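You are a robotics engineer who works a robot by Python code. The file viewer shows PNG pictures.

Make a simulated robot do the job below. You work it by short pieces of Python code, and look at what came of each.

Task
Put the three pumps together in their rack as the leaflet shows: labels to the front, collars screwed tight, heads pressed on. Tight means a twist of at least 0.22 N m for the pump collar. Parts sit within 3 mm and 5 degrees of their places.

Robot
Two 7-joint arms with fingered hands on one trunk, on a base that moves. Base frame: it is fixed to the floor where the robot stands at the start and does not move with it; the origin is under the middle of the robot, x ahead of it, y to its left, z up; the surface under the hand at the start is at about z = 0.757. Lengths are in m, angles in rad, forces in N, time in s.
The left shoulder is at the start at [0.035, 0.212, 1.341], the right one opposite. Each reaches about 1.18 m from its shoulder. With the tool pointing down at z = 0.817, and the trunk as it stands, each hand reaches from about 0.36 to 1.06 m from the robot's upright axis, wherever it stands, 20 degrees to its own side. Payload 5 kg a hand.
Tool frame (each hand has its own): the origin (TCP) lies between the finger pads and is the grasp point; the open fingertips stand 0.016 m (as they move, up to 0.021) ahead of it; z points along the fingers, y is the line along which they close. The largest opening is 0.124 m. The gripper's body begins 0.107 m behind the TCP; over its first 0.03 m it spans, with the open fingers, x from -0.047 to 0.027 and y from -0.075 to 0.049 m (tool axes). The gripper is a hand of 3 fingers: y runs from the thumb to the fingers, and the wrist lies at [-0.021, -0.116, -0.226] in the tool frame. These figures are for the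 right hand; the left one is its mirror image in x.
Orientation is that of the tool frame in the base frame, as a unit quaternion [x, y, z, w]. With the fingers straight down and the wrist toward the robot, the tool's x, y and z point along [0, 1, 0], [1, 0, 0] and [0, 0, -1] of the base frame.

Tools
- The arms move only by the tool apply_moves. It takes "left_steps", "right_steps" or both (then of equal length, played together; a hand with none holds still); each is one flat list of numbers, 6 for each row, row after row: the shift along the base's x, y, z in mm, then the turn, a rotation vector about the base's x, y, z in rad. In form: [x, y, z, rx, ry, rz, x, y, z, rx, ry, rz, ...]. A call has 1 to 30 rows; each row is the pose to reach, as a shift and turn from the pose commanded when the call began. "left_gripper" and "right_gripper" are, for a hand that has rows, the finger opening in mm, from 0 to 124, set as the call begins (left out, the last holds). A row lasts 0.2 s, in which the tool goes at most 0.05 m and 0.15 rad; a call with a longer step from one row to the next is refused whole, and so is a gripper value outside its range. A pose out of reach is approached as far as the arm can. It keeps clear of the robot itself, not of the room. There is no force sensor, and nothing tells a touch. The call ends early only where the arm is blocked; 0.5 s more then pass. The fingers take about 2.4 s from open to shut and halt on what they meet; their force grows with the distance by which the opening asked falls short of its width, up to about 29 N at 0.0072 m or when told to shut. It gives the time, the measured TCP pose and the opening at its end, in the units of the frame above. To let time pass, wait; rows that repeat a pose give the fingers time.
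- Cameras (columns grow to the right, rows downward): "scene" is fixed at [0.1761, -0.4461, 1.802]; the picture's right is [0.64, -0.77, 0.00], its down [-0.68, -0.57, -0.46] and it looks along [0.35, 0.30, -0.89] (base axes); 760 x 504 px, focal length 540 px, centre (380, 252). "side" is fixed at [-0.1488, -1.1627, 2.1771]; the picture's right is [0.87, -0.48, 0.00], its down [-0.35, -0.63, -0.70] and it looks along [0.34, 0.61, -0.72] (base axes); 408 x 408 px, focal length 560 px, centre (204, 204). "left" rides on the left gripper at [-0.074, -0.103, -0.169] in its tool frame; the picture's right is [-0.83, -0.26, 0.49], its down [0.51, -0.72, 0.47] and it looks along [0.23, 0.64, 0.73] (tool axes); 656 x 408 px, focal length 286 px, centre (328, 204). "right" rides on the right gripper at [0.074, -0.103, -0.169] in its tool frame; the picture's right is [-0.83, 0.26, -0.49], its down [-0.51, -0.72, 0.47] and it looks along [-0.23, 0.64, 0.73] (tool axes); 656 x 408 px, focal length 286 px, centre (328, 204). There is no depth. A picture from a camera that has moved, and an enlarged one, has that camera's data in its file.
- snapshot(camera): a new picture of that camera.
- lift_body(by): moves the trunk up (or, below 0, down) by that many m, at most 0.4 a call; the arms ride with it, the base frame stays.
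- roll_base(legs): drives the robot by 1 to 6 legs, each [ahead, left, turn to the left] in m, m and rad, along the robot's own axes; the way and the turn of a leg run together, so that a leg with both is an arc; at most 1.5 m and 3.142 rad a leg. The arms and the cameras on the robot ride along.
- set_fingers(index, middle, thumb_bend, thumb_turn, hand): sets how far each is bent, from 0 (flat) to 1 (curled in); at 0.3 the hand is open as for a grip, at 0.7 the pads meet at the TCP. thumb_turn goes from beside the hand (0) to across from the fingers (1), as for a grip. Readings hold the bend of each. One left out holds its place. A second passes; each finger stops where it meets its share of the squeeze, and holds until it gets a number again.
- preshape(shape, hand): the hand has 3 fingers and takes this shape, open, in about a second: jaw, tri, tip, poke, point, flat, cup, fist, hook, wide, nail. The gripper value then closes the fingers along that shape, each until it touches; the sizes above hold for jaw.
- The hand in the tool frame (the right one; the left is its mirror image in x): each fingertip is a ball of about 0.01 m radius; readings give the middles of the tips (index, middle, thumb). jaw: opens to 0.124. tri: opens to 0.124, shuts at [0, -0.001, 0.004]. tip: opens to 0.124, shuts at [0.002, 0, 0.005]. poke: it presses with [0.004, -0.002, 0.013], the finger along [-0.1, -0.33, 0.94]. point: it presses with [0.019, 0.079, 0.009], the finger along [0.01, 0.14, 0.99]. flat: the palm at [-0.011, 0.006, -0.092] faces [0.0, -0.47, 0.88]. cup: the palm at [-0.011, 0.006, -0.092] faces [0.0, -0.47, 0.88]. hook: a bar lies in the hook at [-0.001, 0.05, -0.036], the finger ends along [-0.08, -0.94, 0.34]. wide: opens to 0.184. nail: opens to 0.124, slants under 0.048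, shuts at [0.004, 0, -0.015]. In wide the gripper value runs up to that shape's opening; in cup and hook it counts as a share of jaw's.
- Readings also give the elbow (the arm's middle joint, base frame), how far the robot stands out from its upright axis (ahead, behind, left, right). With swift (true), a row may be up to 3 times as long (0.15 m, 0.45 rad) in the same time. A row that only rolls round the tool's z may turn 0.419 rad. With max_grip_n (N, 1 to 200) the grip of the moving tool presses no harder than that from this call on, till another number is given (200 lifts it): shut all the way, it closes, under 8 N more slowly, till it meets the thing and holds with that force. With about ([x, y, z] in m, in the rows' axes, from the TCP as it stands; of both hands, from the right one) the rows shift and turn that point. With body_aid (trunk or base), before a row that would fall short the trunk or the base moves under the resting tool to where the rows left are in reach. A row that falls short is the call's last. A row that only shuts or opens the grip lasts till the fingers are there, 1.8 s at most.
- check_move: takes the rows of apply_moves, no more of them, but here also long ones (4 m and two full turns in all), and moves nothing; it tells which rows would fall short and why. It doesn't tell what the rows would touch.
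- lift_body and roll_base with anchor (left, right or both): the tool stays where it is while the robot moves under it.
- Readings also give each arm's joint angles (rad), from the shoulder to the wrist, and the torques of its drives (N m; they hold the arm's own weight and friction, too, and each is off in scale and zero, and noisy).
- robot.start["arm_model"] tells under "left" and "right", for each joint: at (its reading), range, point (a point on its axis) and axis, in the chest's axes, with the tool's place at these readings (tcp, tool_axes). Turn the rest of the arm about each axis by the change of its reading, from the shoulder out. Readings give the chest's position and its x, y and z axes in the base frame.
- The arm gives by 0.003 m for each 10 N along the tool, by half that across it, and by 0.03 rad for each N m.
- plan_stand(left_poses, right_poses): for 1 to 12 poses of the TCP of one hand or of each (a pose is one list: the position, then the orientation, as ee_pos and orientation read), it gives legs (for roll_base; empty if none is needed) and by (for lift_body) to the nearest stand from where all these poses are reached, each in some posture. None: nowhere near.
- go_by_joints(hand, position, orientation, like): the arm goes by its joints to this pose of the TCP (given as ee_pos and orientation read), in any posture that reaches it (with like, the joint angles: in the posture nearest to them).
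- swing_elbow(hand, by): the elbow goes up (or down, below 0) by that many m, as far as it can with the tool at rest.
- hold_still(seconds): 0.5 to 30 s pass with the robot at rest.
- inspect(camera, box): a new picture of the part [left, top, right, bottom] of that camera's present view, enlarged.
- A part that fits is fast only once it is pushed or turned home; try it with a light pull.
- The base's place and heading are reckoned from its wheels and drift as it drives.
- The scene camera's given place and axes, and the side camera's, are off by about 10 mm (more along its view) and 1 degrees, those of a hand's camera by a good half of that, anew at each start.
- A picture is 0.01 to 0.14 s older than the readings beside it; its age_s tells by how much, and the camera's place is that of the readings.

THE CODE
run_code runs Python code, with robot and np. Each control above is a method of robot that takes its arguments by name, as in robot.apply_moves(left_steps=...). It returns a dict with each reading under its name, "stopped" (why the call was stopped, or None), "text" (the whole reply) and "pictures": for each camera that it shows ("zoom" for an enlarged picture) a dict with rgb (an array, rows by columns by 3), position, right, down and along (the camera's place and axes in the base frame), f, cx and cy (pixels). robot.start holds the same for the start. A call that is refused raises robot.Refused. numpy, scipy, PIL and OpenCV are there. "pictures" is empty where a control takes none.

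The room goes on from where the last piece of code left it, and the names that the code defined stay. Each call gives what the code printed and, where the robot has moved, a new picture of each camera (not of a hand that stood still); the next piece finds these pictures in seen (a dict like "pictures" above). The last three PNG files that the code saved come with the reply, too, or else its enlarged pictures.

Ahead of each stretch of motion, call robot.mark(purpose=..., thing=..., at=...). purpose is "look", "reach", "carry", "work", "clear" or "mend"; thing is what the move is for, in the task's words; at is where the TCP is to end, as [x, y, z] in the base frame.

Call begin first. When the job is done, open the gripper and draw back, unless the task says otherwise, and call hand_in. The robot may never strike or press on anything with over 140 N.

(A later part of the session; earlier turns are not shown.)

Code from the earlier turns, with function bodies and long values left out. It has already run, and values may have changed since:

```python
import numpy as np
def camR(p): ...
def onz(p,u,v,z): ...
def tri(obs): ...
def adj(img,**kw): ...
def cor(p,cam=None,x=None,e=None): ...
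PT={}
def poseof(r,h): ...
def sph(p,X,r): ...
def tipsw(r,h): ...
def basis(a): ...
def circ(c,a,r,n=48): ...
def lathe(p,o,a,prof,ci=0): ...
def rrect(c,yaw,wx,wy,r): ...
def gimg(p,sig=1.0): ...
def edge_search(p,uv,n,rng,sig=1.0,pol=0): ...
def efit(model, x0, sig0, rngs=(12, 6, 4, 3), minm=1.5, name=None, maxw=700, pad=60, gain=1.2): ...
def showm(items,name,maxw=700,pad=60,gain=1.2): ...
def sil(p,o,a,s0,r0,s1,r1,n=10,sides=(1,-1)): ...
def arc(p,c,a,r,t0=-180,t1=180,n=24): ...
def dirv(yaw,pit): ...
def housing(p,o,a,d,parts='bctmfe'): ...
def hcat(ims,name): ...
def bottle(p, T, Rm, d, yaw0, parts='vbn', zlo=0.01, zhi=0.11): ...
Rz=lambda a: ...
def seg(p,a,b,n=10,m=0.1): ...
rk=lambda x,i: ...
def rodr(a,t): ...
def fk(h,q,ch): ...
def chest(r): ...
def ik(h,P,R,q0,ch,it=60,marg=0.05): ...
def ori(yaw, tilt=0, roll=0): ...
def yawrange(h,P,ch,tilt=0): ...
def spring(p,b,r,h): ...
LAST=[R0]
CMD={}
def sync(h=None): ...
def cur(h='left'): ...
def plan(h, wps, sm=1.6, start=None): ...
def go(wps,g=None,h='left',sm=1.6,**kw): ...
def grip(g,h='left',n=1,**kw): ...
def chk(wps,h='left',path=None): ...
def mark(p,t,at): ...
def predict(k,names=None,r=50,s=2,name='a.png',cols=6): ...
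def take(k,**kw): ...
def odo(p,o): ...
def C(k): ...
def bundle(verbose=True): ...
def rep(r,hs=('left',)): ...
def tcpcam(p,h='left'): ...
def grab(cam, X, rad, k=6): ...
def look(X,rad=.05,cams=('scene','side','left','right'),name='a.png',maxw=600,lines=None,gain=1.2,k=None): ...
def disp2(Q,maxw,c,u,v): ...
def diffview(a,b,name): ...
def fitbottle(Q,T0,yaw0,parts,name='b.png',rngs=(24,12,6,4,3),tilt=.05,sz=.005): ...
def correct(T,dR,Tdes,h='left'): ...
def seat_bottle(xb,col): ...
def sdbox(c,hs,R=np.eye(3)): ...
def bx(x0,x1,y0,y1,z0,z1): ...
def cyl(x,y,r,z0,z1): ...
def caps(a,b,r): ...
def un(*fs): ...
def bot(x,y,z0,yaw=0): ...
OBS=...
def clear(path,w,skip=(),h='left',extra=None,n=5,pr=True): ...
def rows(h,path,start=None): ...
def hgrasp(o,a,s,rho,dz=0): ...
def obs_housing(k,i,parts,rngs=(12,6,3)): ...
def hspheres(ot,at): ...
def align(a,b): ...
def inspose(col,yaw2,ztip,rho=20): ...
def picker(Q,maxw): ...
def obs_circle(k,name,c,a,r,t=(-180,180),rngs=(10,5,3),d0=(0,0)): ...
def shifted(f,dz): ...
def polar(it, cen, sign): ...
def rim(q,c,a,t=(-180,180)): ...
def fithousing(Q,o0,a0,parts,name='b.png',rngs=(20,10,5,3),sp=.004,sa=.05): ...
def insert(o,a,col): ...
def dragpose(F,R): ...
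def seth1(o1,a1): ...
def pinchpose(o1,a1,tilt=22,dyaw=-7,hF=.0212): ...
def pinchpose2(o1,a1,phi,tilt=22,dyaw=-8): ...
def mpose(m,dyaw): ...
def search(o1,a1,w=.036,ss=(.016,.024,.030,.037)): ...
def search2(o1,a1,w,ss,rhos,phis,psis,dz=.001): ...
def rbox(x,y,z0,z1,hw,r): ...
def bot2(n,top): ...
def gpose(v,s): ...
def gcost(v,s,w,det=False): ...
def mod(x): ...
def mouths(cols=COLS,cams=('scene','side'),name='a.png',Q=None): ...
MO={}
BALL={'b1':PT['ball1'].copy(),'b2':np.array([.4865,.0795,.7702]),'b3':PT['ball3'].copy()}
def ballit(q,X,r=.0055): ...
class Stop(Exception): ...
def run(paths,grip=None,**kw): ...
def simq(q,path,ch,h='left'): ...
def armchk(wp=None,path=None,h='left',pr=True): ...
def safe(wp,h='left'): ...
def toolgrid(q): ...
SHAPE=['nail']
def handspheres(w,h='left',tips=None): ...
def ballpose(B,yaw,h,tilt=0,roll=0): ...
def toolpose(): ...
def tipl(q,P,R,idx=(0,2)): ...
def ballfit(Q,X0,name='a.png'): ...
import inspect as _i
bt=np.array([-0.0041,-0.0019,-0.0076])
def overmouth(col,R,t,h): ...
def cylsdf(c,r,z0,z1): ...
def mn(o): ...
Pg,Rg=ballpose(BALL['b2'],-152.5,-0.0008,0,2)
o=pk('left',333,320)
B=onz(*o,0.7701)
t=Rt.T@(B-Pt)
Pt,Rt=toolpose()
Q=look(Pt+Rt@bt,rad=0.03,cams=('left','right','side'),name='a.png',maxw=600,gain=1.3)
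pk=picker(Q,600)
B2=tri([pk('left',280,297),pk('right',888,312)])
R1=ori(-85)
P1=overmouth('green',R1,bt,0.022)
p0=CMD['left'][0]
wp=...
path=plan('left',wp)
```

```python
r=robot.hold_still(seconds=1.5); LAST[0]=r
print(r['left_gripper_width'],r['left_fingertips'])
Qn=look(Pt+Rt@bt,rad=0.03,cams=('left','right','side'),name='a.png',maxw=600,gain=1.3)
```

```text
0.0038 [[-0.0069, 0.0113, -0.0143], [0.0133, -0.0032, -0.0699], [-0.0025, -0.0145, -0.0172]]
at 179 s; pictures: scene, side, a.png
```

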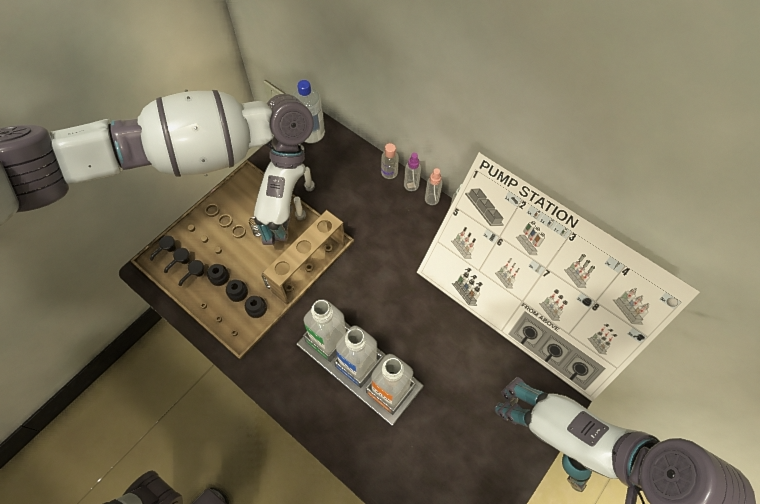

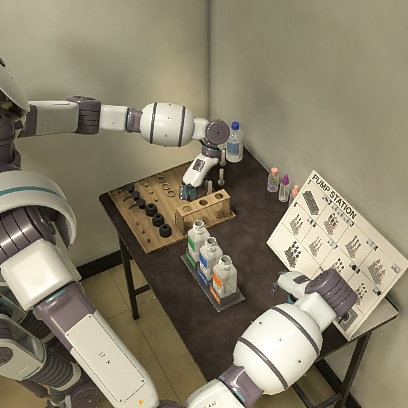

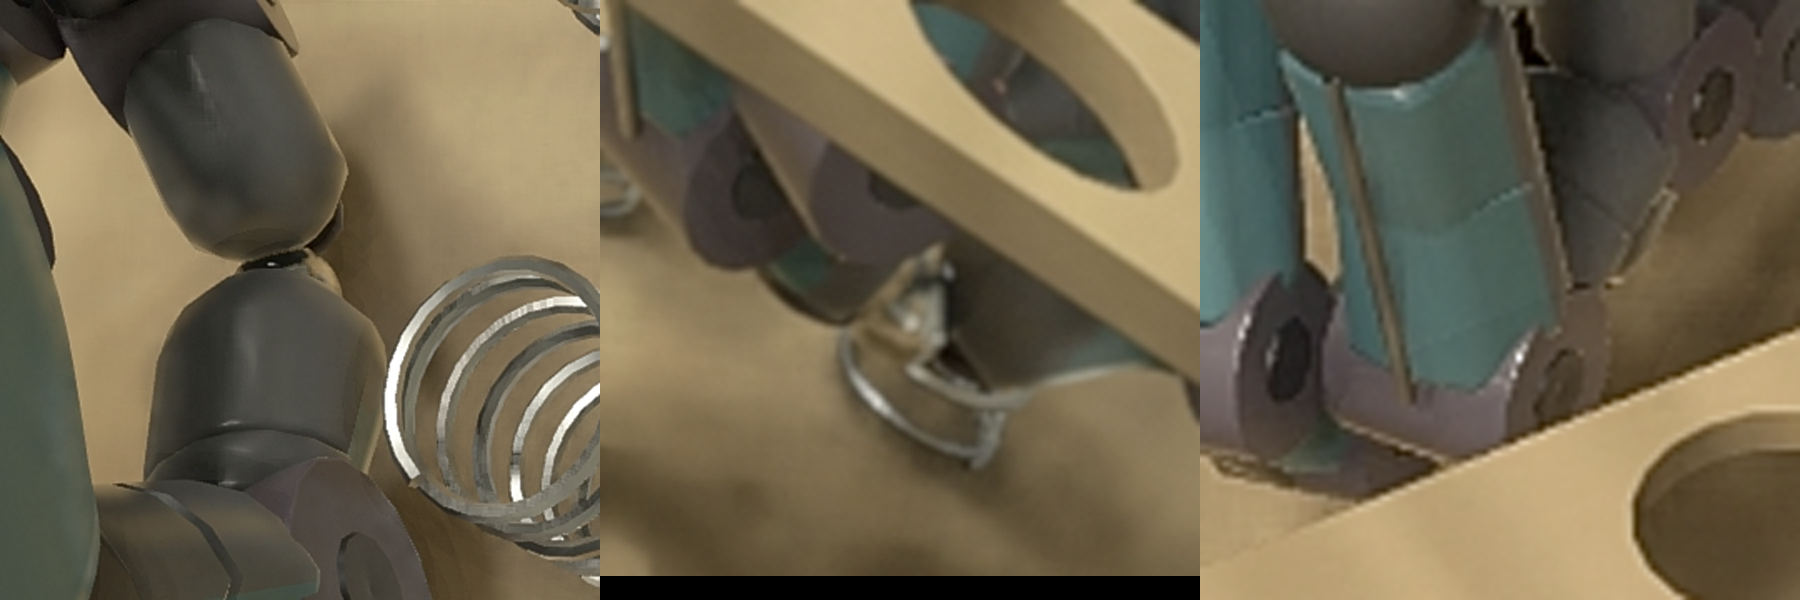

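```python
P1=overmouth('green',R1,np.array([-0.0025,-0.0005,-0.0065]),0.022)
wp=[(p0+[0.001,-0.0015,0.05],None,0.015),(np.array([0.48,0.06,0.91]),ori(-145),0.035),(np.array([0.43,-0.06,0.975]),ori(-110),0.035),(P1+[0.005,0.02,0.018],R1,0.03),(P1,R1,0.02)]
mark('carry','ball (to green bottle housing)',P1-[0,0,0.0125])
go(wp)
Q=look(MO['green']+[0,0,0.012],rad=0.04,cams=('scene','side','right','left'),name='a.png',maxw=450,gain=1.1)
```

```text
left t=182.3 stopped None pos [ 0.3807 -0.1599  0.9541] err mm [ 2.3 -1.3  0.3] rot err [ 0.0022 -0.0039 -0.0012] w 0.0039 q [ 1.07  0.61 -1.    2.01  1.24 -1.25 -0.35]
   elbow [0.1813, 0.335, 1.0722] out [0.638, 0.26, 0.554, 0.7]
at 182 s; pictures: scene, left, side, a.png
```

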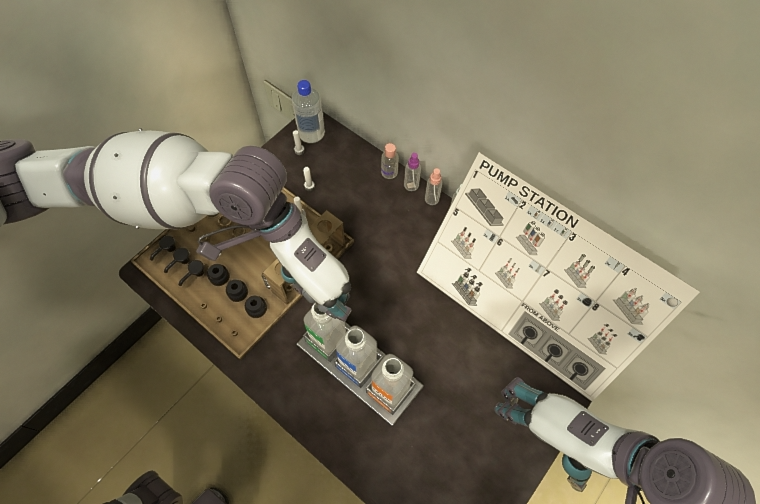

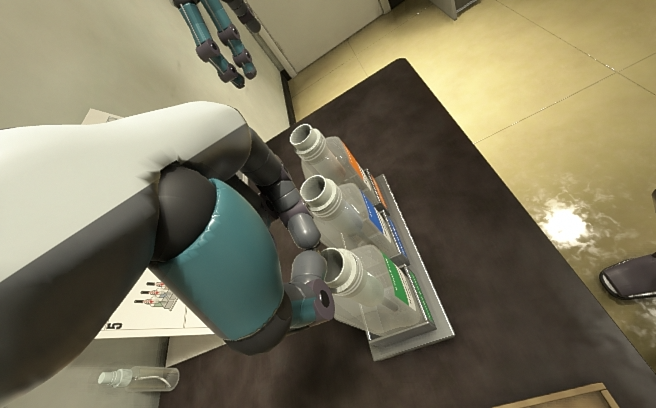

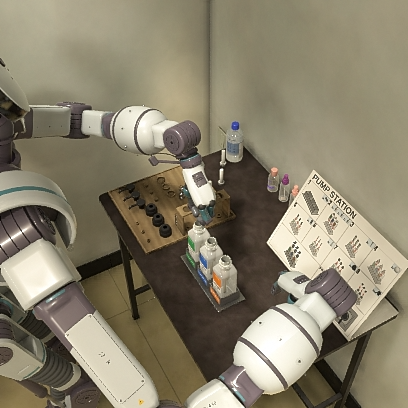

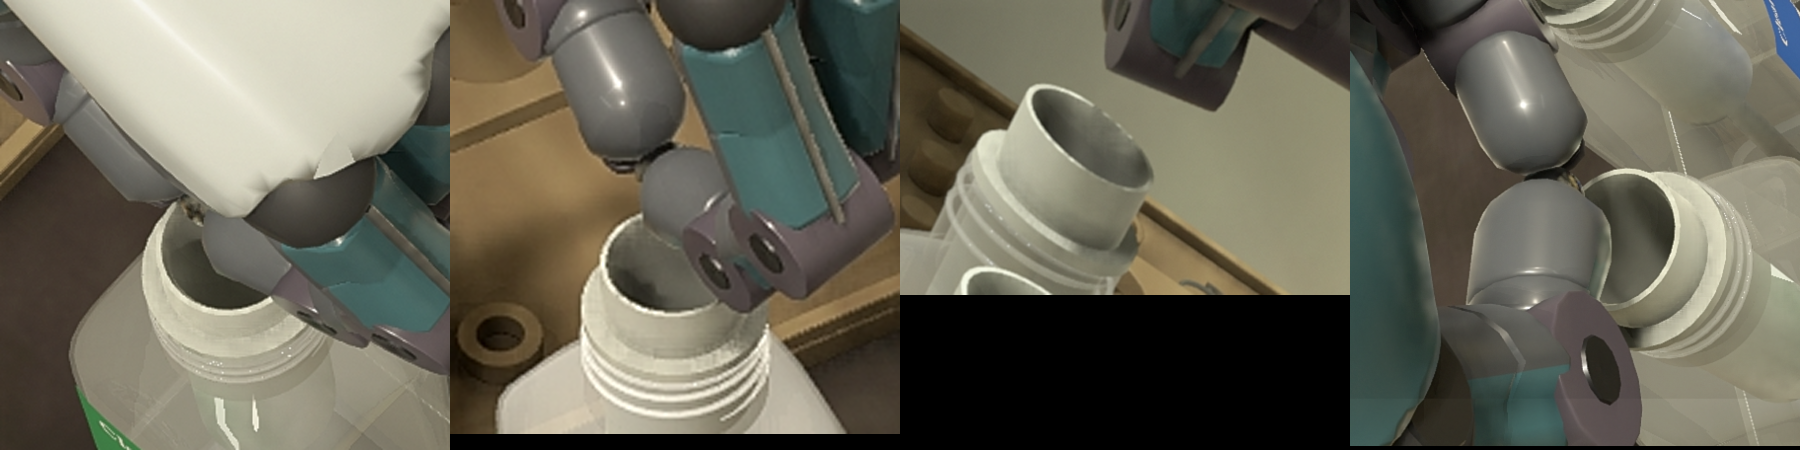

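```python
Pt,Rt=toolpose(); B=Pt+Rt@np.array([-0.0018,0,-0.0062]); d=B-MO['green']; print(d)
assert np.linalg.norm(d[:2])<0.004 and 0.017<d[2]<0.026
go([(CMD['left'][0]+[-d[0],-d[1],0.0075-d[2]],None,0.008)])
r=grip(22)
Q=look(MO['green']+[0,0,-0.01],rad=0.06,cams=('scene','side','right','left'),name='a.png',maxw=450,gain=1.1)
```

```text
[ 0.0011 -0.001   0.0219]
left t=183.4 stopped None pos [ 0.3781 -0.1569  0.9389] err mm [ 0.8  0.6 -0.4] rot err [ 0.0042 -0.0038 -0.0012] w 0.0039 q [ 1.05  0.62 -1.01  2.    1.23 -1.24 -0.37]
   elbow [0.1813, 0.3345, 1.0667] out [0.638, 0.26, 0.555, 0.7]
left t=184.9 stopped None pos [ 0.378  -0.1569  0.939 ] err mm [ 0.7  0.6 -0.3] rot err [ 0.0042 -0.0038 -0.0012] w 0.0219 q [ 1.05  0.62 -1.01  2.    1.23 -1.24 -0.37]
   elbow [0.1813, 0.3345, 1.0667] out [0.637, 0.26, 0.555, 0.7]
at 185 s; pictures: scene, left, side, a.png
```

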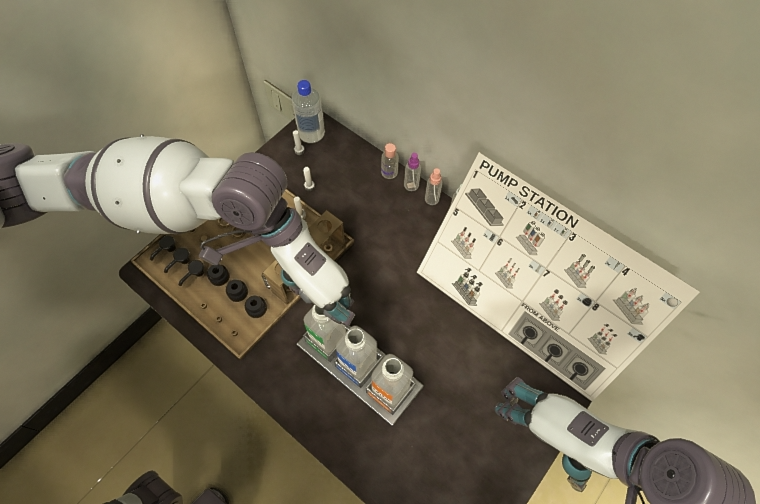

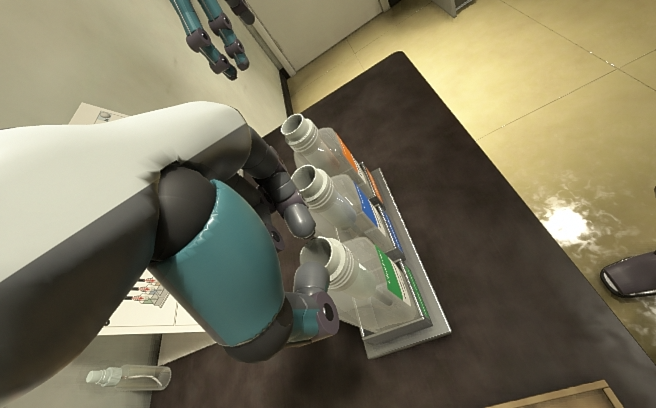

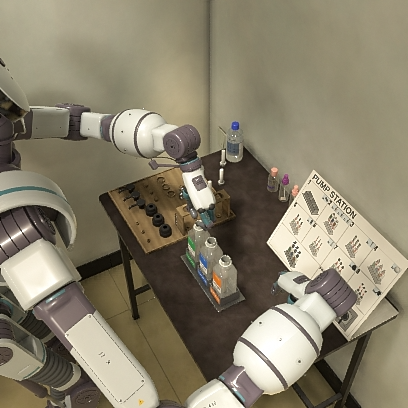

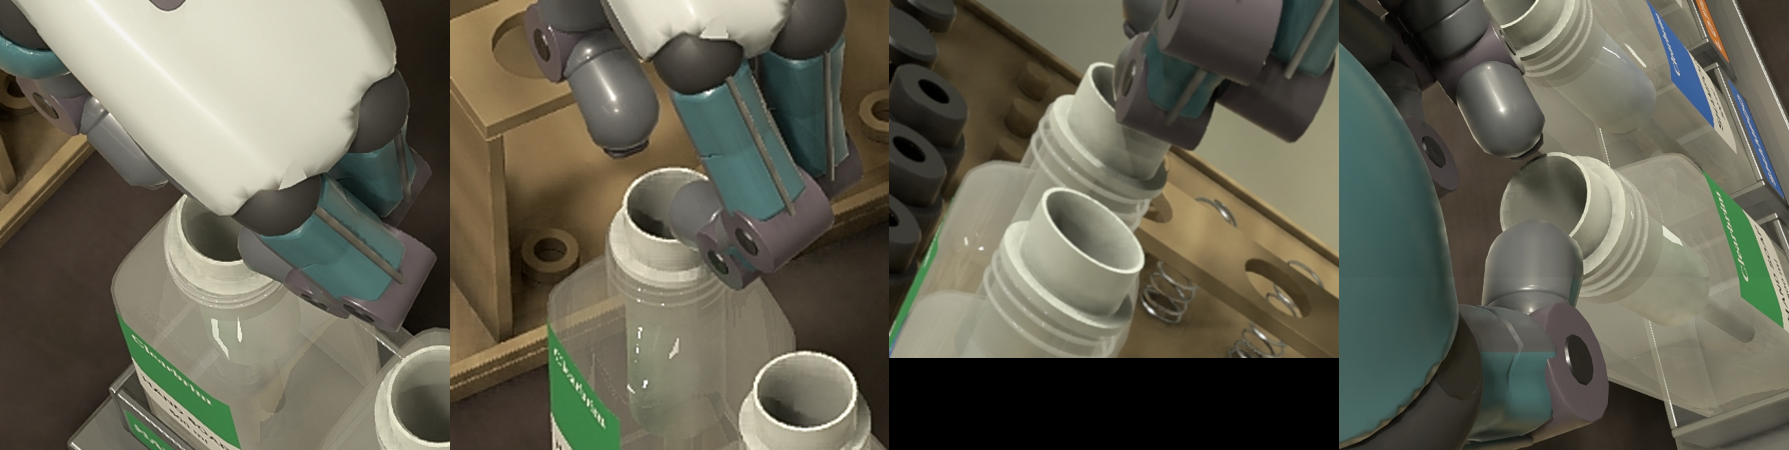

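```python
SHAPE[0]='jaw'
def cylpose(X,yaw,tilt=0,roll=0,t=(0.004,-0.001,0.005)):
    R=ori(yaw,tilt,roll); return np.array(X)-R@np.array(t),R
for s in ['s2','s1']:
  for yaw in (-60,-70,-80,-90):
    P,R=cylpose(PT[s]-[0,0,0.009],yaw)
    print(s,yaw,end=' '); clear([(P,R),(P+[0,0,0.02],R),(P+[0,0,0.04],R)],0.04,skip=(s,))
res=[]
for yaw in range(-30,46,5):
  for roll in range(-35,1,5):
    for tilt in (0,):
        P,R=cylpose(PT['s3']-[0,0,0.008],yaw,tilt,roll)
        m=[clear([(P,R),(P+[0,0.005,0.02],R),(P+[0,0.012,0.04],R)],w,skip=('s3',),pr=False) for w in (0.018,0.034)]
        res.append((yaw,roll,tilt,m))
res.sort(key=lambda t:-mn(t[3]))
for t in res[:25]:
    print(t[:3],'%.1f'%(1e3*mn(t[3])),[(b,round(float(1e3*a),1),int(c[1])) for a,b,c in t[3][0][:2]],[(b,round(float(1e3*a),1),int(c[1])) for a,b,c in t[3][1][:3]])
print(handspheres(0.02)[[0,4,8,12,13,17,21,25,26,30,34,38,42]])
```

```text
s2 -60 clear: s1 8mm(row0,s13), rings 23mm(row0,s26), tray 30mm(row0,s0), p3 34mm(row0,s20), table 39mm(row0,s0)
s2 -70 clear: s1 13mm(row0,s13), rings 23mm(row0,s26), tray 30mm(row0,s0), table 39mm(row0,s0), p3 42mm(row0,s20)
s2 -80 clear: s1 19mm(row0,s13), rings 23mm(row0,s26), tray 30mm(row0,s0), table 39mm(row0,s0), stand 51mm(row0,s21)
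s2 -90 clear: rings 24mm(row0,s26), s1 25mm(row0,s13), tray 30mm(row0,s0), table 39mm(row0,s0), stand 48mm(row0,s21)
s1 -60 clear: p3 -11mm(row0,s18), s2 15mm(row0,s27), tray 30mm(row0,s0), table 38mm(row0,s0), rim 43mm(row0,s13)
s1 -70 clear: p3 -3mm(row0,s18), s2 20mm(row0,s26), tray 30mm(row0,s0), table 38mm(row0,s0), rim 46mm(row0,s13)
s1 -80 clear: p3 6mm(row0,s18), s2 25mm(row0,s26), tray 30mm(row0,s0), table 38mm(row0,s0), stand 49mm(row0,s21)
s1 -90 clear: p3 14mm(row0,s16), s2 27mm(row0,s0), tray 30mm(row0,s0), table 38mm(row0,s0), stand 46mm(row0,s21)
(0, -35, 0) 6.9 [('stand', 6.9, 26), ('c3', 15.0, 26)] [('stand', 8.9, 0), ('c3', 9.3, 26), ('c2', 20.3, 28)]
(-5, -35, 0) 6.6 [('stand', 7.3, 0), ('c3', 15.6, 26)] [('stand', 6.6, 0), ('c3', 10.1, 26), ('c2', 19.1, 28)]
(0, -30, 0) 6.6 [('stand', 6.6, 26), ('c3', 14.8, 26)] [('stand', 8.6, 0), ('c3', 9.0, 26), ('c2', 21.4, 28)]
(-5, -30, 0) 6.4 [('stand', 7.0, 0), ('c3', 15.3, 26)] [('stand', 6.4, 0), ('c3', 9.9, 26), ('c2', 20.0, 28)]
(0, -25, 0) 6.4 [('stand', 6.4, 26), ('c3', 14.6, 26)] [('stand', 8.3, 5), ('c3', 8.8, 26), ('c2', 22.2, 27)]
(0, -20, 0) 5.5 [('stand', 5.5, 8), ('c3', 14.4, 26)] [('stand', 5.8, 8), ('c3', 8.5, 26), ('c2', 22.8, 27)]
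(5, -35, 0) 5.4 [('stand', 5.4, 26), ('c3', 14.7, 26)] [('c3', 8.7, 26), ('stand', 10.9, 26), ('c2', 21.9, 28)]
(5, -30, 0) 5.2 [('stand', 5.2, 26), ('c3', 14.5, 26)] [('c3', 8.5, 26), ('stand', 10.7, 26), ('c2', 23.0, 28)]
(5, -25, 0) 4.9 [('stand', 4.9, 26), ('c3', 14.4, 26)] [('c3', 8.3, 26), ('stand', 10.5, 26), ('c2', 24.1, 28)]
(-5, -25, 0) 4.9 [('stand', 5.2, 5), ('c3', 15.1, 26)] [('stand', 4.9, 5), ('c3', 9.6, 26), ('c2', 20.5, 27)]
(5, -20, 0) 4.7 [('stand', 4.7, 26), ('c3', 14.2, 26)] [('c3', 8.0, 26), ('stand', 9.3, 5), ('c2', 24.7, 27)]
(5, -15, 0) 4.5 [('stand', 4.5, 26), ('c3', 14.0, 26)] [('stand', 5.4, 8), ('c3', 7.8, 26), ('c2', 25.3, 27)]
(-10, -35, 0) 4.4 [('stand', 5.7, 0), ('c3', 16.2, 26)] [('stand', 4.4, 0), ('c3', 11.3, 26), ('c2', 18.0, 28)]
(10, -35, 0) 4.0 [('stand', 4.0, 26), ('c3', 14.6, 26)] [('c3', 8.3, 26), ('stand', 9.3, 26), ('c2', 23.7, 28)]
(-10, -30, 0) 3.9 [('stand', 4.7, 5), ('c3', 16.0, 26)] [('stand', 3.9, 5), ('c3', 11.0, 26), ('c2', 18.6, 27)]
(10, -30, 0) 3.7 [('stand', 3.7, 26), ('c3', 14.4, 26)] [('c3', 8.2, 26), ('stand', 9.1, 26), ('c2', 24.9, 28)]
(10, -25, 0) 3.5 [('stand', 3.5, 26), ('c3', 14.3, 26)] [('c3', 8.0, 26), ('stand', 9.0, 26), ('c2', 26.0, 28)]
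(10, -20, 0) 3.2 [('stand', 3.2, 26), ('c3', 14.1, 26)] [('c3', 7.8, 26), ('stand', 8.8, 26), ('c2', 26.8, 27)]
(10, -15, 0) 3.0 [('stand', 3.0, 26), ('c3', 14.0, 26)] [('c3', 7.6, 26), ('stand', 8.6, 26), ('c2', 27.4, 27)]
(10, -10, 0) 2.8 [('stand', 2.8, 26), ('c3', 13.8, 26)] [('stand', 5.1, 8), ('c3', 7.4, 26), ('c2', 28.0, 27)]
(15, -35, 0) 2.5 [('stand', 2.5, 26), ('c3', 14.6, 26)] [('stand', 7.8, 26), ('c3', 8.3, 26), ('tray', 24.3, 13)]
(-15, -35, 0) 2.3 [('stand', 4.2, 5), ('c3', 17.0, 26)] [('stand', 2.3, 0), ('c3', 12.6, 26), ('c2', 17.0, 27)]
(15, -30, 0) 2.3 [('stand', 2.3, 26), ('c3', 14.5, 26)] [('stand', 7.6, 26), ('c3', 8.1, 26), ('tray', 25.2, 13)]
(15, -25, 0) 2.0 [('stand', 2.0, 26), ('c3', 14.4, 26)] [('stand', 7.4, 26), ('c3', 8.0, 26), ('tray', 26.1, 13)]
(-5, -20, 0) 1.9 [('stand', 2.1, 8), ('c3', 14.8, 26)] [('stand', 1.9, 8), ('c3', 9.3, 26), ('c2', 21.0, 27)]
[[-0.008   0.0203  0.0048  0.01  ]
 [-0.009   0.0309 -0.0114  0.011 ]
 [-0.0105  0.0399 -0.0412  0.013 ]
 [-0.017   0.037  -0.099   0.013 ]
 [ 0.016   0.0203  0.0048  0.01  ]
 [ 0.016   0.0386 -0.0099  0.011 ]
 [ 0.016   0.0546 -0.0409  0.013 ]
 [ 0.012   0.0427 -0.103   0.014 ]
 [ 0.0003 -0.0203  0.003   0.0105]
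 [ 0.     -0.0342 -0.0227  0.013 ]
 [-0.001  -0.0437 -0.064   0.0145]
 [-0.008  -0.0378 -0.095   0.02  ]
 [-0.015  -0.0325 -0.125   0.018 ]]
at 185 s; pictures: none, as the robot has not moved
```

```python
Pg,Rg=cylpose(PT['s2']-[0,0,0.009],-87)
p0=CMD['left'][0]
wp=[(p0+[0,0,0.02],None,0.02),(np.array([0.41,-0.03,0.96]),None,0.045),(Pg+[0,0,0.075],Rg,0.04)]
SHAPE[0]='nail'; safe(wp); o=clear(plan('left',wp),0.022)
SHAPE[0]='jaw'; o2=clear([(Pg+[0,0,0.075],Rg)],0.124)
assert o2[0][0]>0.01
mark('reach','spring',Pg)
go(wp)
LAST[0]=robot.preshape(shape='jaw',hand='left')
go([(Pg+[0,0,0.03],Rg,0.007)],g=42,max_grip_n=8)
Q=look(PT['s2'],rad=0.045,cams=('scene','side','left'),name='a.png',maxw=600,gain=1.1)
```

```text
arm: ok True elbow ymax 0.457 end [0.08 0.46 1.12] forearm [('green', 188), ('h_green', 191)] q [ 0.94  0.95 -0.84  1.73  1.64 -1.21 -1.03]
Traceback (most recent call last):
  File "code124", line 5, in <module>
    SHAPE[0]='nail'; safe(wp); o=clear(plan('left',wp),0.022)
                     ~~~~^^^^
  File "code89", line 14, in safe
    if not ok: raise Stop('arm too near the room')
               ^^^^^^^^^^^^^^^^^^^^^^^^^^^^^^^^^^^
Stop: arm too near the room
at 185 s; pictures: scene, side
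```

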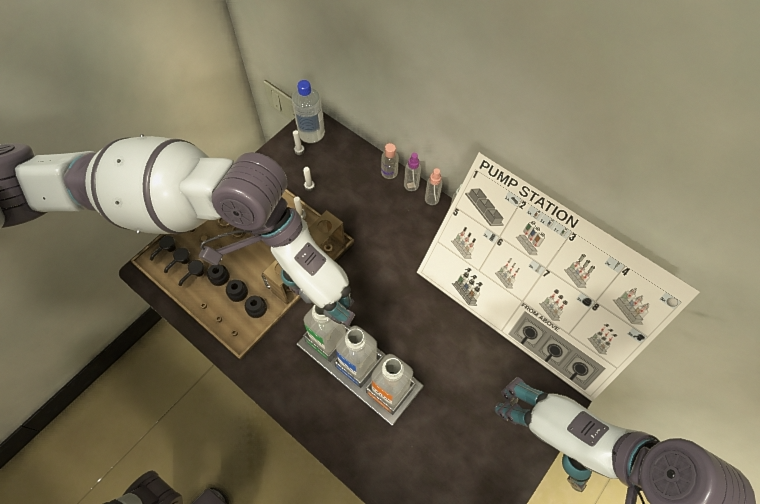

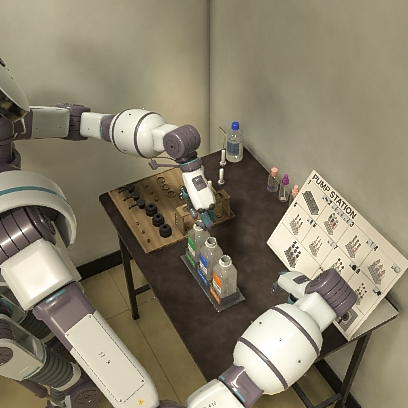

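```python
SHAPE[0]='jaw'
for s,sk,ys in [('s2',('s2',),(-70,-60,-50)),('s1',('s1','s2'),(20,10,0,-10,-90,-100))]:
  for yaw in ys:
    P,R=cylpose(PT[s]-[0,0,0.009],yaw)
    print(s,yaw,end=' '); clear([(P,R),(P+[0,0,0.02],R),(P+[0,0,0.04],R)],0.04,skip=sk)
    armchk([(p0+[0,0,0.02],None,0.02),(np.array([0.41,-0.03,0.96]),None,0.045),(P+[0,0,0.075],R,0.04),(P,R)])
```

```text
s2 -70 clear: s1 13mm(row0,s13), rings 23mm(row0,s26), tray 30mm(row0,s0), table 39mm(row0,s0), p3 42mm(row0,s20)
arm: ok True elbow ymax 0.467 end [0.05 0.46 1.1 ] forearm [('hd1', 169), ('s2', 179)] q [ 0.82  0.95 -0.85  1.73  1.46 -0.97 -0.78]
s2 -60 clear: s1 8mm(row0,s13), rings 23mm(row0,s26), tray 30mm(row0,s0), p3 34mm(row0,s20), table 39mm(row0,s0)
arm: ok True elbow ymax 0.473 end [0.04 0.46 1.1 ] forearm [('hd1', 169), ('s2', 179)] q [ 0.78  0.97 -0.85  1.78  1.34 -0.89 -0.55]
s2 -50 clear: s1 2mm(row0,s14), rings 23mm(row0,s26), p3 27mm(row0,s20), tray 30mm(row0,s0), table 39mm(row0,s0)
arm: ok True elbow ymax 0.477 end [0.03 0.47 1.1 ] forearm [('hd1', 168), ('hd2', 178)] q [ 0.75  0.98 -0.84  1.83  1.17 -0.84 -0.28]
s1 20 clear: p3 24mm(row0,s2), tray 30mm(row0,s0), rim 37mm(row0,s0), table 38mm(row0,s0), p2 45mm(row0,s7)
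arm: ok True elbow ymax 0.446 end [0.06 0.39 1.02] forearm [('stand', 133), ('hd1', 138)] q [ 0.7   0.74 -0.76  1.89  0.24 -1.39  1.15]
s1 10 clear: p3 16mm(row0,s6), tray 30mm(row0,s0), rim 38mm(row0,s0), table 38mm(row0,s0), p2 41mm(row0,s21)
arm: ok True elbow ymax 0.448 end [0.05 0.4  1.03] forearm [('hd1', 144), ('stand', 144)] q [ 0.7   0.78 -0.76  1.89  0.32 -1.26  1.  ]
s1 0 clear: p3 9mm(row0,s6), tray 30mm(row0,s0), p2 35mm(row0,s21), table 38mm(row0,s0), rim 39mm(row0,s14)
arm: ok True elbow ymax 0.450 end [0.05 0.42 1.04] forearm [('hd1', 148), ('hd2', 148)] q [ 0.7   0.82 -0.77  1.88  0.42 -1.15  0.84]
s1 -10 clear: p3 1mm(row0,s6), tray 30mm(row0,s0), p2 33mm(row0,s21), rim 38mm(row0,s13), table 38mm(row0,s0)
arm: ok True elbow ymax 0.452 end [0.04 0.43 1.05] forearm [('hd1', 151), ('hd2', 153)] q [ 0.71  0.86 -0.78  1.87  0.54 -1.04  0.65]
s1 -90 clear: p3 14mm(row0,s16), tray 30mm(row0,s0), table 38mm(row0,s0), stand 46mm(row0,s21), rim 54mm(row0,s13)
arm: ok True elbow ymax 0.429 end [0.12 0.41 1.09] forearm [('water', 142), ('hd1', 172)] q [ 0.96  0.81 -0.88  1.47  1.62 -1.22 -1.22]
s1 -100 clear: p3 21mm(row0,s14), tray 30mm(row0,s0), table 38mm(row0,s0), stand 45mm(row0,s21), rim 59mm(row0,s13)
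arm: ok True elbow ymax 0.423 end [0.14 0.4  1.09] forearm [('water', 126), ('hd1', 174)] q [ 1.    0.78 -0.91  1.41  1.66 -1.33 -1.39]
at 185 s; pictures: none, as the robot has not moved
```

```python
Pg,Rg=cylpose(PT['s1']-[0,0,0.009],-92)
p0=CMD['left'][0]
wp=[(p0+[0,0,0.02],None,0.02),(np.array([0.44,-0.03,0.96]),None,0.045),(Pg+[0,0,0.075],Rg,0.04)]
SHAPE[0]='nail'; safe(wp); o=clear(plan('left',wp),0.022)
SHAPE[0]='jaw'; o2=clear([(Pg+[0,0,0.075],Rg)],0.124)
assert o2[0][0]>0.01
mark('reach','spring',Pg)
go(wp)
LAST[0]=robot.preshape(shape='jaw',hand='left')
go([(Pg+[0,0,0.03],Rg,0.007)],g=42,max_grip_n=8)
Q=look(PT['s1'],rad=0.045,cams=('scene','side','left'),name='a.png',maxw=600,gain=1.1)
```

```text
arm: ok True elbow ymax 0.425 end [0.13 0.42 1.11] forearm [('green', 188), ('water', 188)] q [ 1.02  0.85 -0.86  1.56  1.66 -1.31 -1.16]
clear: green 10mm(row0,s0), h_green 12mm(row0,s0), blue 21mm(row0,s4), h_blue 24mm(row0,s4), stand 62mm(row8,s4)
clear: stand 39mm(row0,s14), p3 52mm(row0,s13), s1 79mm(row0,s26), s2 86mm(row0,s0), tray 105mm(row0,s0)
left t=187.7 stopped None pos [0.5028 0.1182 0.8828] err mm [ 2.3 -0.5 -1.2] rot err [-0.004  -0.0019 -0.0031] w 0.0217 q [ 1.02  0.85 -0.86  1.55  1.66 -1.31 -1.17]
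   elbow [0.1288, 0.4212, 1.1134] out [0.743, 0.26, 0.647, 0.7]
left t=190.7 stopped None pos [0.5021 0.1173 0.8399] err mm [ 1.6 -1.4  0.9] rot err [-0.004  -0.0019 -0.0031] w 0.0433 q [ 0.98  0.82 -0.87  1.5   1.64 -1.28 -1.22]
   elbow [0.1243, 0.4126, 1.0982] out [0.743, 0.26, 0.637, 0.7]
at 191 s; pictures: scene, left, side, a.png
```

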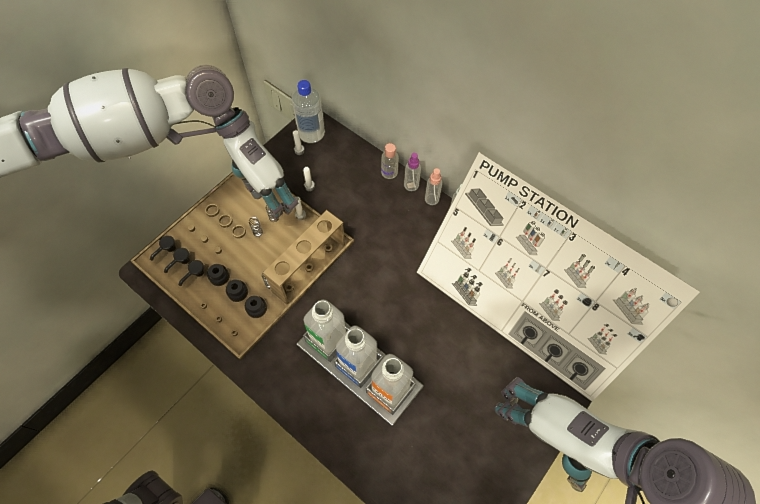

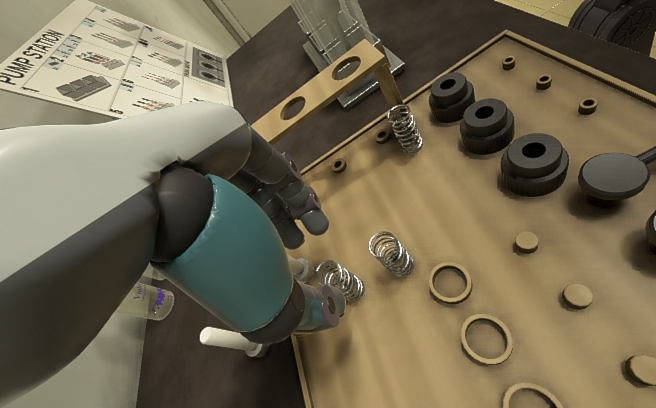

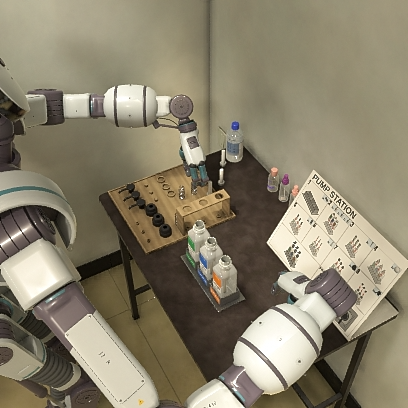

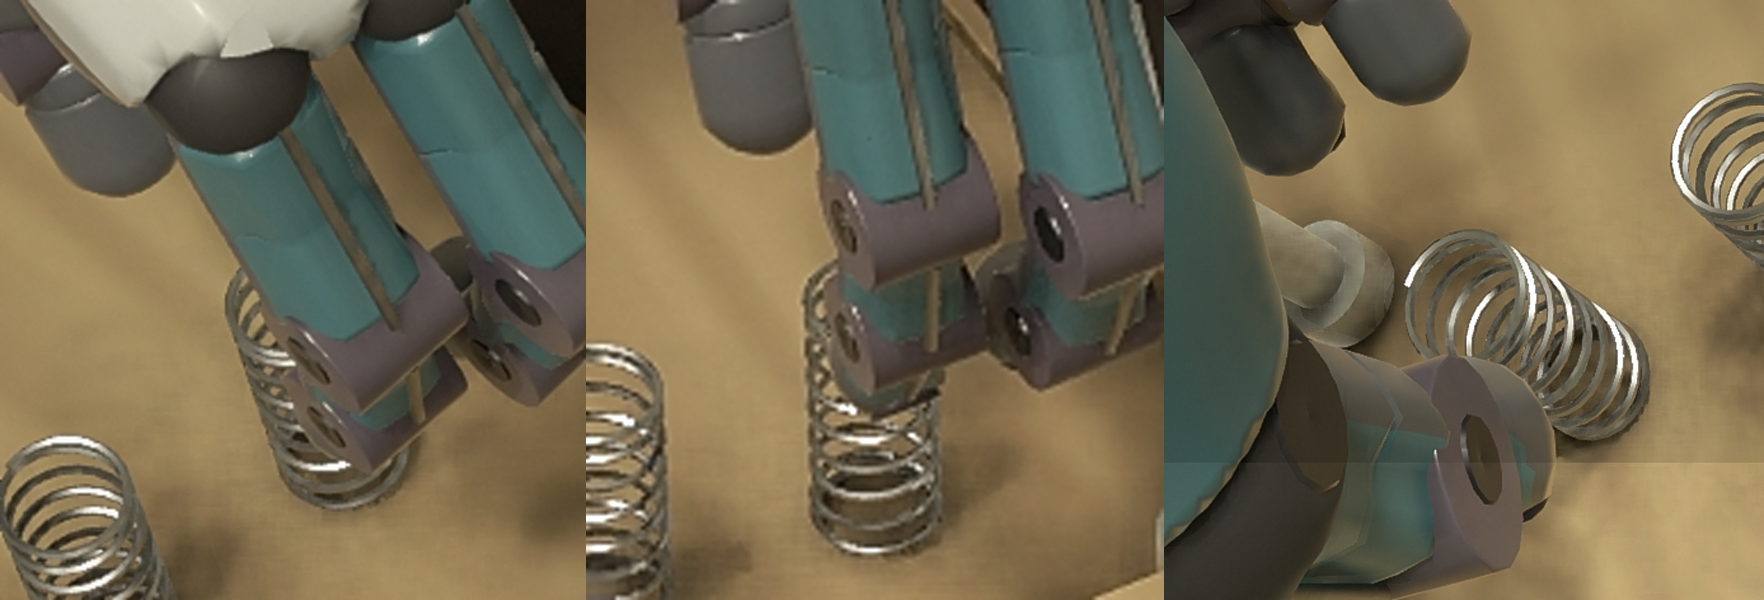

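```python
pk=picker(Q,600)
X=onz(*pk('left',1472,298),0.8135); print(X, onz(*pk('side',874,509),0.765), PT['s1'])
assert np.linalg.norm(X[:2]-PT['s1'][:2])<0.003
go([(Pg,Rg,0.012)])
grip(0,max_grip_n=8)
print(LAST[0]['left_fingertips'])
mark('carry','spring (to orange bottle housing)',MO['orange']+[0,0,0.02])
go([(Pg+[0,0,0.02],Rg,0.01)])
Q=look(PT['s1']+[0,0,-0.002],rad=0.045,cams=('scene','side','left'),name='a.png',maxw=600,gain=1.1)
```

```text
[0.5028 0.1203 0.8135] [0.5047 0.1208 0.765 ] [0.5045 0.1196 0.813 ]
left t=192.1 stopped None pos [0.5023 0.1185 0.8087] err mm [ 1.8 -0.2 -0.3] rot err [-0.004  -0.0019 -0.0031] w 0.0436 q [ 0.97  0.8  -0.89  1.45  1.63 -1.24 -1.26]
   elbow [0.1227, 0.4067, 1.0872] out [0.743, 0.26, 0.63, 0.7]
left t=194.4 stopped None pos [0.502  0.1187 0.8086] err mm [ 1.5 -0.  -0.4] rot err [-0.002  -0.002  -0.0031] w 0.0133 q [ 0.97  0.8  -0.89  1.45  1.63 -1.24 -1.26]
   elbow [0.1227, 0.4067, 1.0872] out [0.743, 0.26, 0.63, 0.7]
[[-0.0088, 0.012, 0.0057], [0.015, 0.0136, 0.005], [0.0007, -0.0193, 0.0024]]
left t=195.7 stopped None pos [0.5038 0.1188 0.8293] err mm [3.3 0.1 0.3] rot err [-0.002  -0.002  -0.0031] w 0.0106 q [ 0.98  0.82 -0.88  1.48  1.64 -1.26 -1.24]
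   elbow [0.1227, 0.4087, 1.0938] out [0.743, 0.26, 0.635, 0.7]
at 196 s; pictures: scene, left, side, a.png
```

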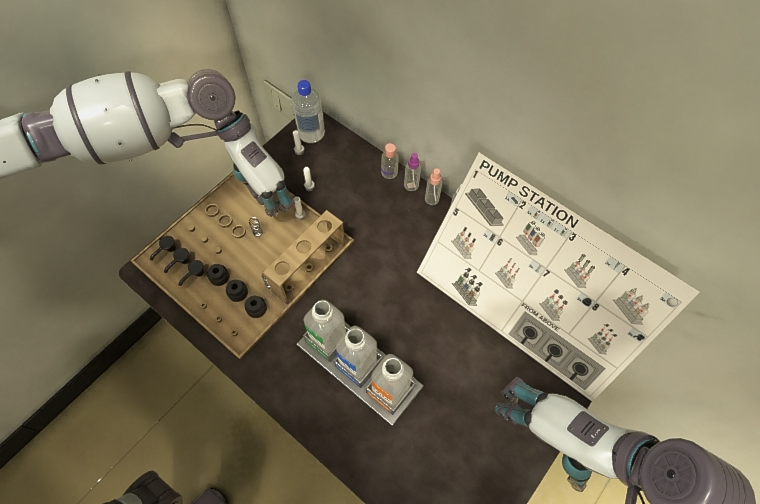

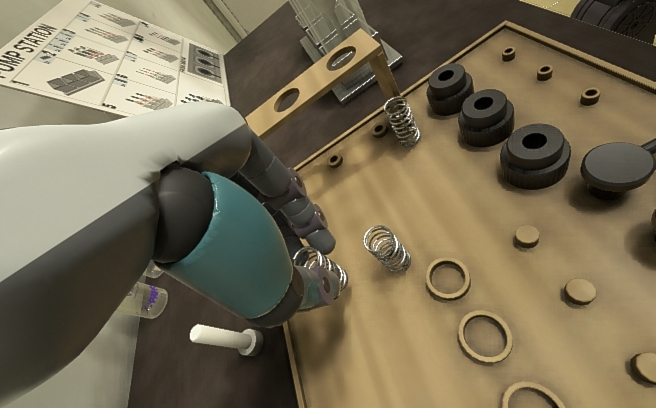

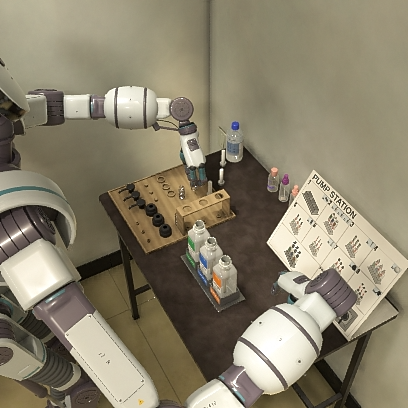

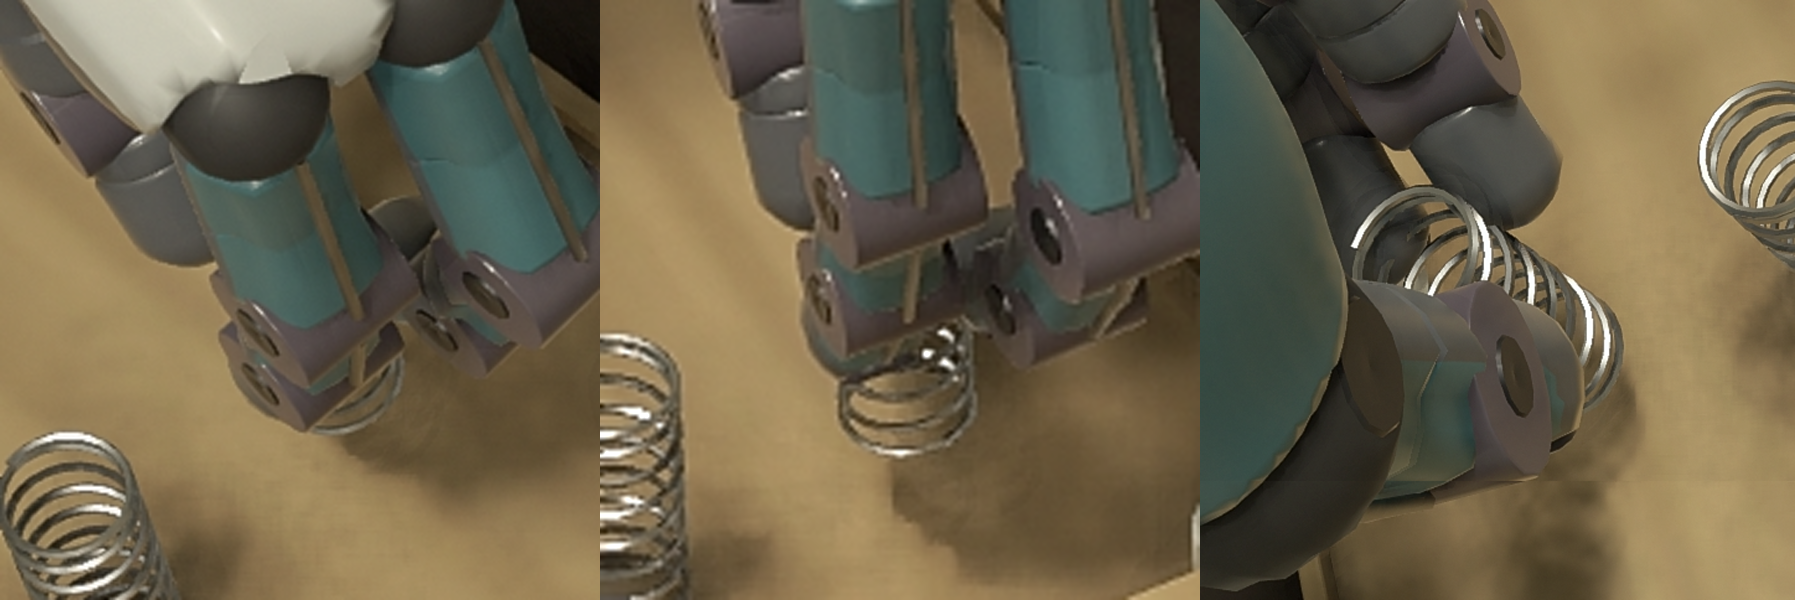

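```python
pk=picker(Q,600)
print(LAST[0]['left_fingertips'])
Pt,Rt=toolpose()
Bb=tri([pk('side',908,406),pk('scene',345,382)]); print(Bb)
o=pk('left',1421,250)
for z in (0.830,0.8335,0.837): print(onz(*o,z))
print(Rt.T@(Bb[0]-Pt), Rt.T@(onz(*o,0.8335)-Pt))
def springlines(p,B,a,L=0.0495,r=0.0108):
    return [circ(B,a,r),circ(B+a*L,a,r)]
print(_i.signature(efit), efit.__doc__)
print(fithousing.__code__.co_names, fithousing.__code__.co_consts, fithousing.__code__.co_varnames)
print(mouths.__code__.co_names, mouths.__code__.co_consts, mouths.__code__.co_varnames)
```

```text
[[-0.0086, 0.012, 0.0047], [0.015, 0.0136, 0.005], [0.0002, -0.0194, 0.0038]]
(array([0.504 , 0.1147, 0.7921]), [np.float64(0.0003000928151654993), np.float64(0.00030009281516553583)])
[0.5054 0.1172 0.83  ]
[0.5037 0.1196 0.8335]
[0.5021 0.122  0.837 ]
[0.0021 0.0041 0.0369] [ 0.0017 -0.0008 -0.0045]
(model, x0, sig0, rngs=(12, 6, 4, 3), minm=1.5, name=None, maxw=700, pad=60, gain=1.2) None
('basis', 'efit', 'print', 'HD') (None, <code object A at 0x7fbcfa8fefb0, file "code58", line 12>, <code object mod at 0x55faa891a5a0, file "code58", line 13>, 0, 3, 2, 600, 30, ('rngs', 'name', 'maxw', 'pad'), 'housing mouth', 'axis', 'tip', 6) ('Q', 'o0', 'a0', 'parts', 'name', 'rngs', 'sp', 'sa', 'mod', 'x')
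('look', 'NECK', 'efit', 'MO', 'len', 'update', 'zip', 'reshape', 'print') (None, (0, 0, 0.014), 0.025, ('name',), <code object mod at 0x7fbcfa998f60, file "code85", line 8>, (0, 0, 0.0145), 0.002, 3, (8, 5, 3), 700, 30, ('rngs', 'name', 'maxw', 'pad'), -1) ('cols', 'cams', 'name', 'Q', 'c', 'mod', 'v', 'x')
at 196 s; pictures: 966_zoom.png
```

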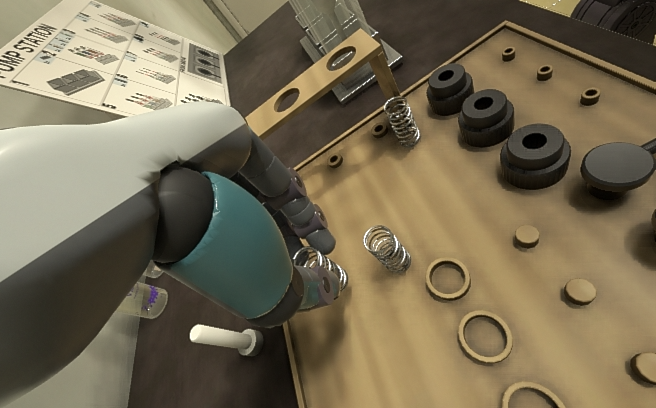

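```python
ts=np.array([0.003,-0.0015,0.045])
R1=ori(-50)
P1=overmouth('orange',R1,ts,0.015)
p0=CMD['left'][0]
wp=[(p0+[0,0,0.04],None,0.025),(np.array([0.48,0.06,0.95]),ori(-88),0.04),(np.array([0.42,-0.12,1.025]),ori(-70),0.045),(P1+[0.005,0.03,0.02],R1,0.04),(P1,R1,0.02)]
safe(wp)
path=plan('left',wp)
ex=np.array([[0.003,-0.0015,z,0.012] for z in (0.01,0.02,0.034)])
o=clear(path,0.012,skip=('s1',),extra=ex); assert o[0][0]>0.008
mark('carry','spring (to orange bottle housing)',P1-[0,0,0.04])
go(wp); del OBS['s1']
Q=look(MO['orange']+[0,0,0.025],rad=0.045,cams=('scene','side','right','left'),name='a.png',maxw=450,gain=1.1)
```

```text
arm: ok True elbow ymax 0.426 end [0.25 0.19 1.06] forearm [('green', 150), ('h_green', 153)] q [ 1.15  0.3  -1.15  2.04  0.68 -1.45  0.56]
clear: orange 13mm(row16,s61), h_orange 14mm(row16,s61), p3 18mm(row0,s16), s2 23mm(row0,s61), tray 26mm(row0,s61)
left t=199.6 stopped None pos [ 0.3756 -0.3182  0.9974] err mm [ 1.6 -0.1 -0.4] rot err [ 0.0032 -0.0031  0.0023] w 0.0115 q [ 1.13  0.29 -1.13  2.03  0.66 -1.46  0.54]
   elbow [0.2467, 0.1883, 1.0546] out [0.637, 0.26, 0.398, 0.7]
at 200 s; pictures: scene, left, side, a.png
```

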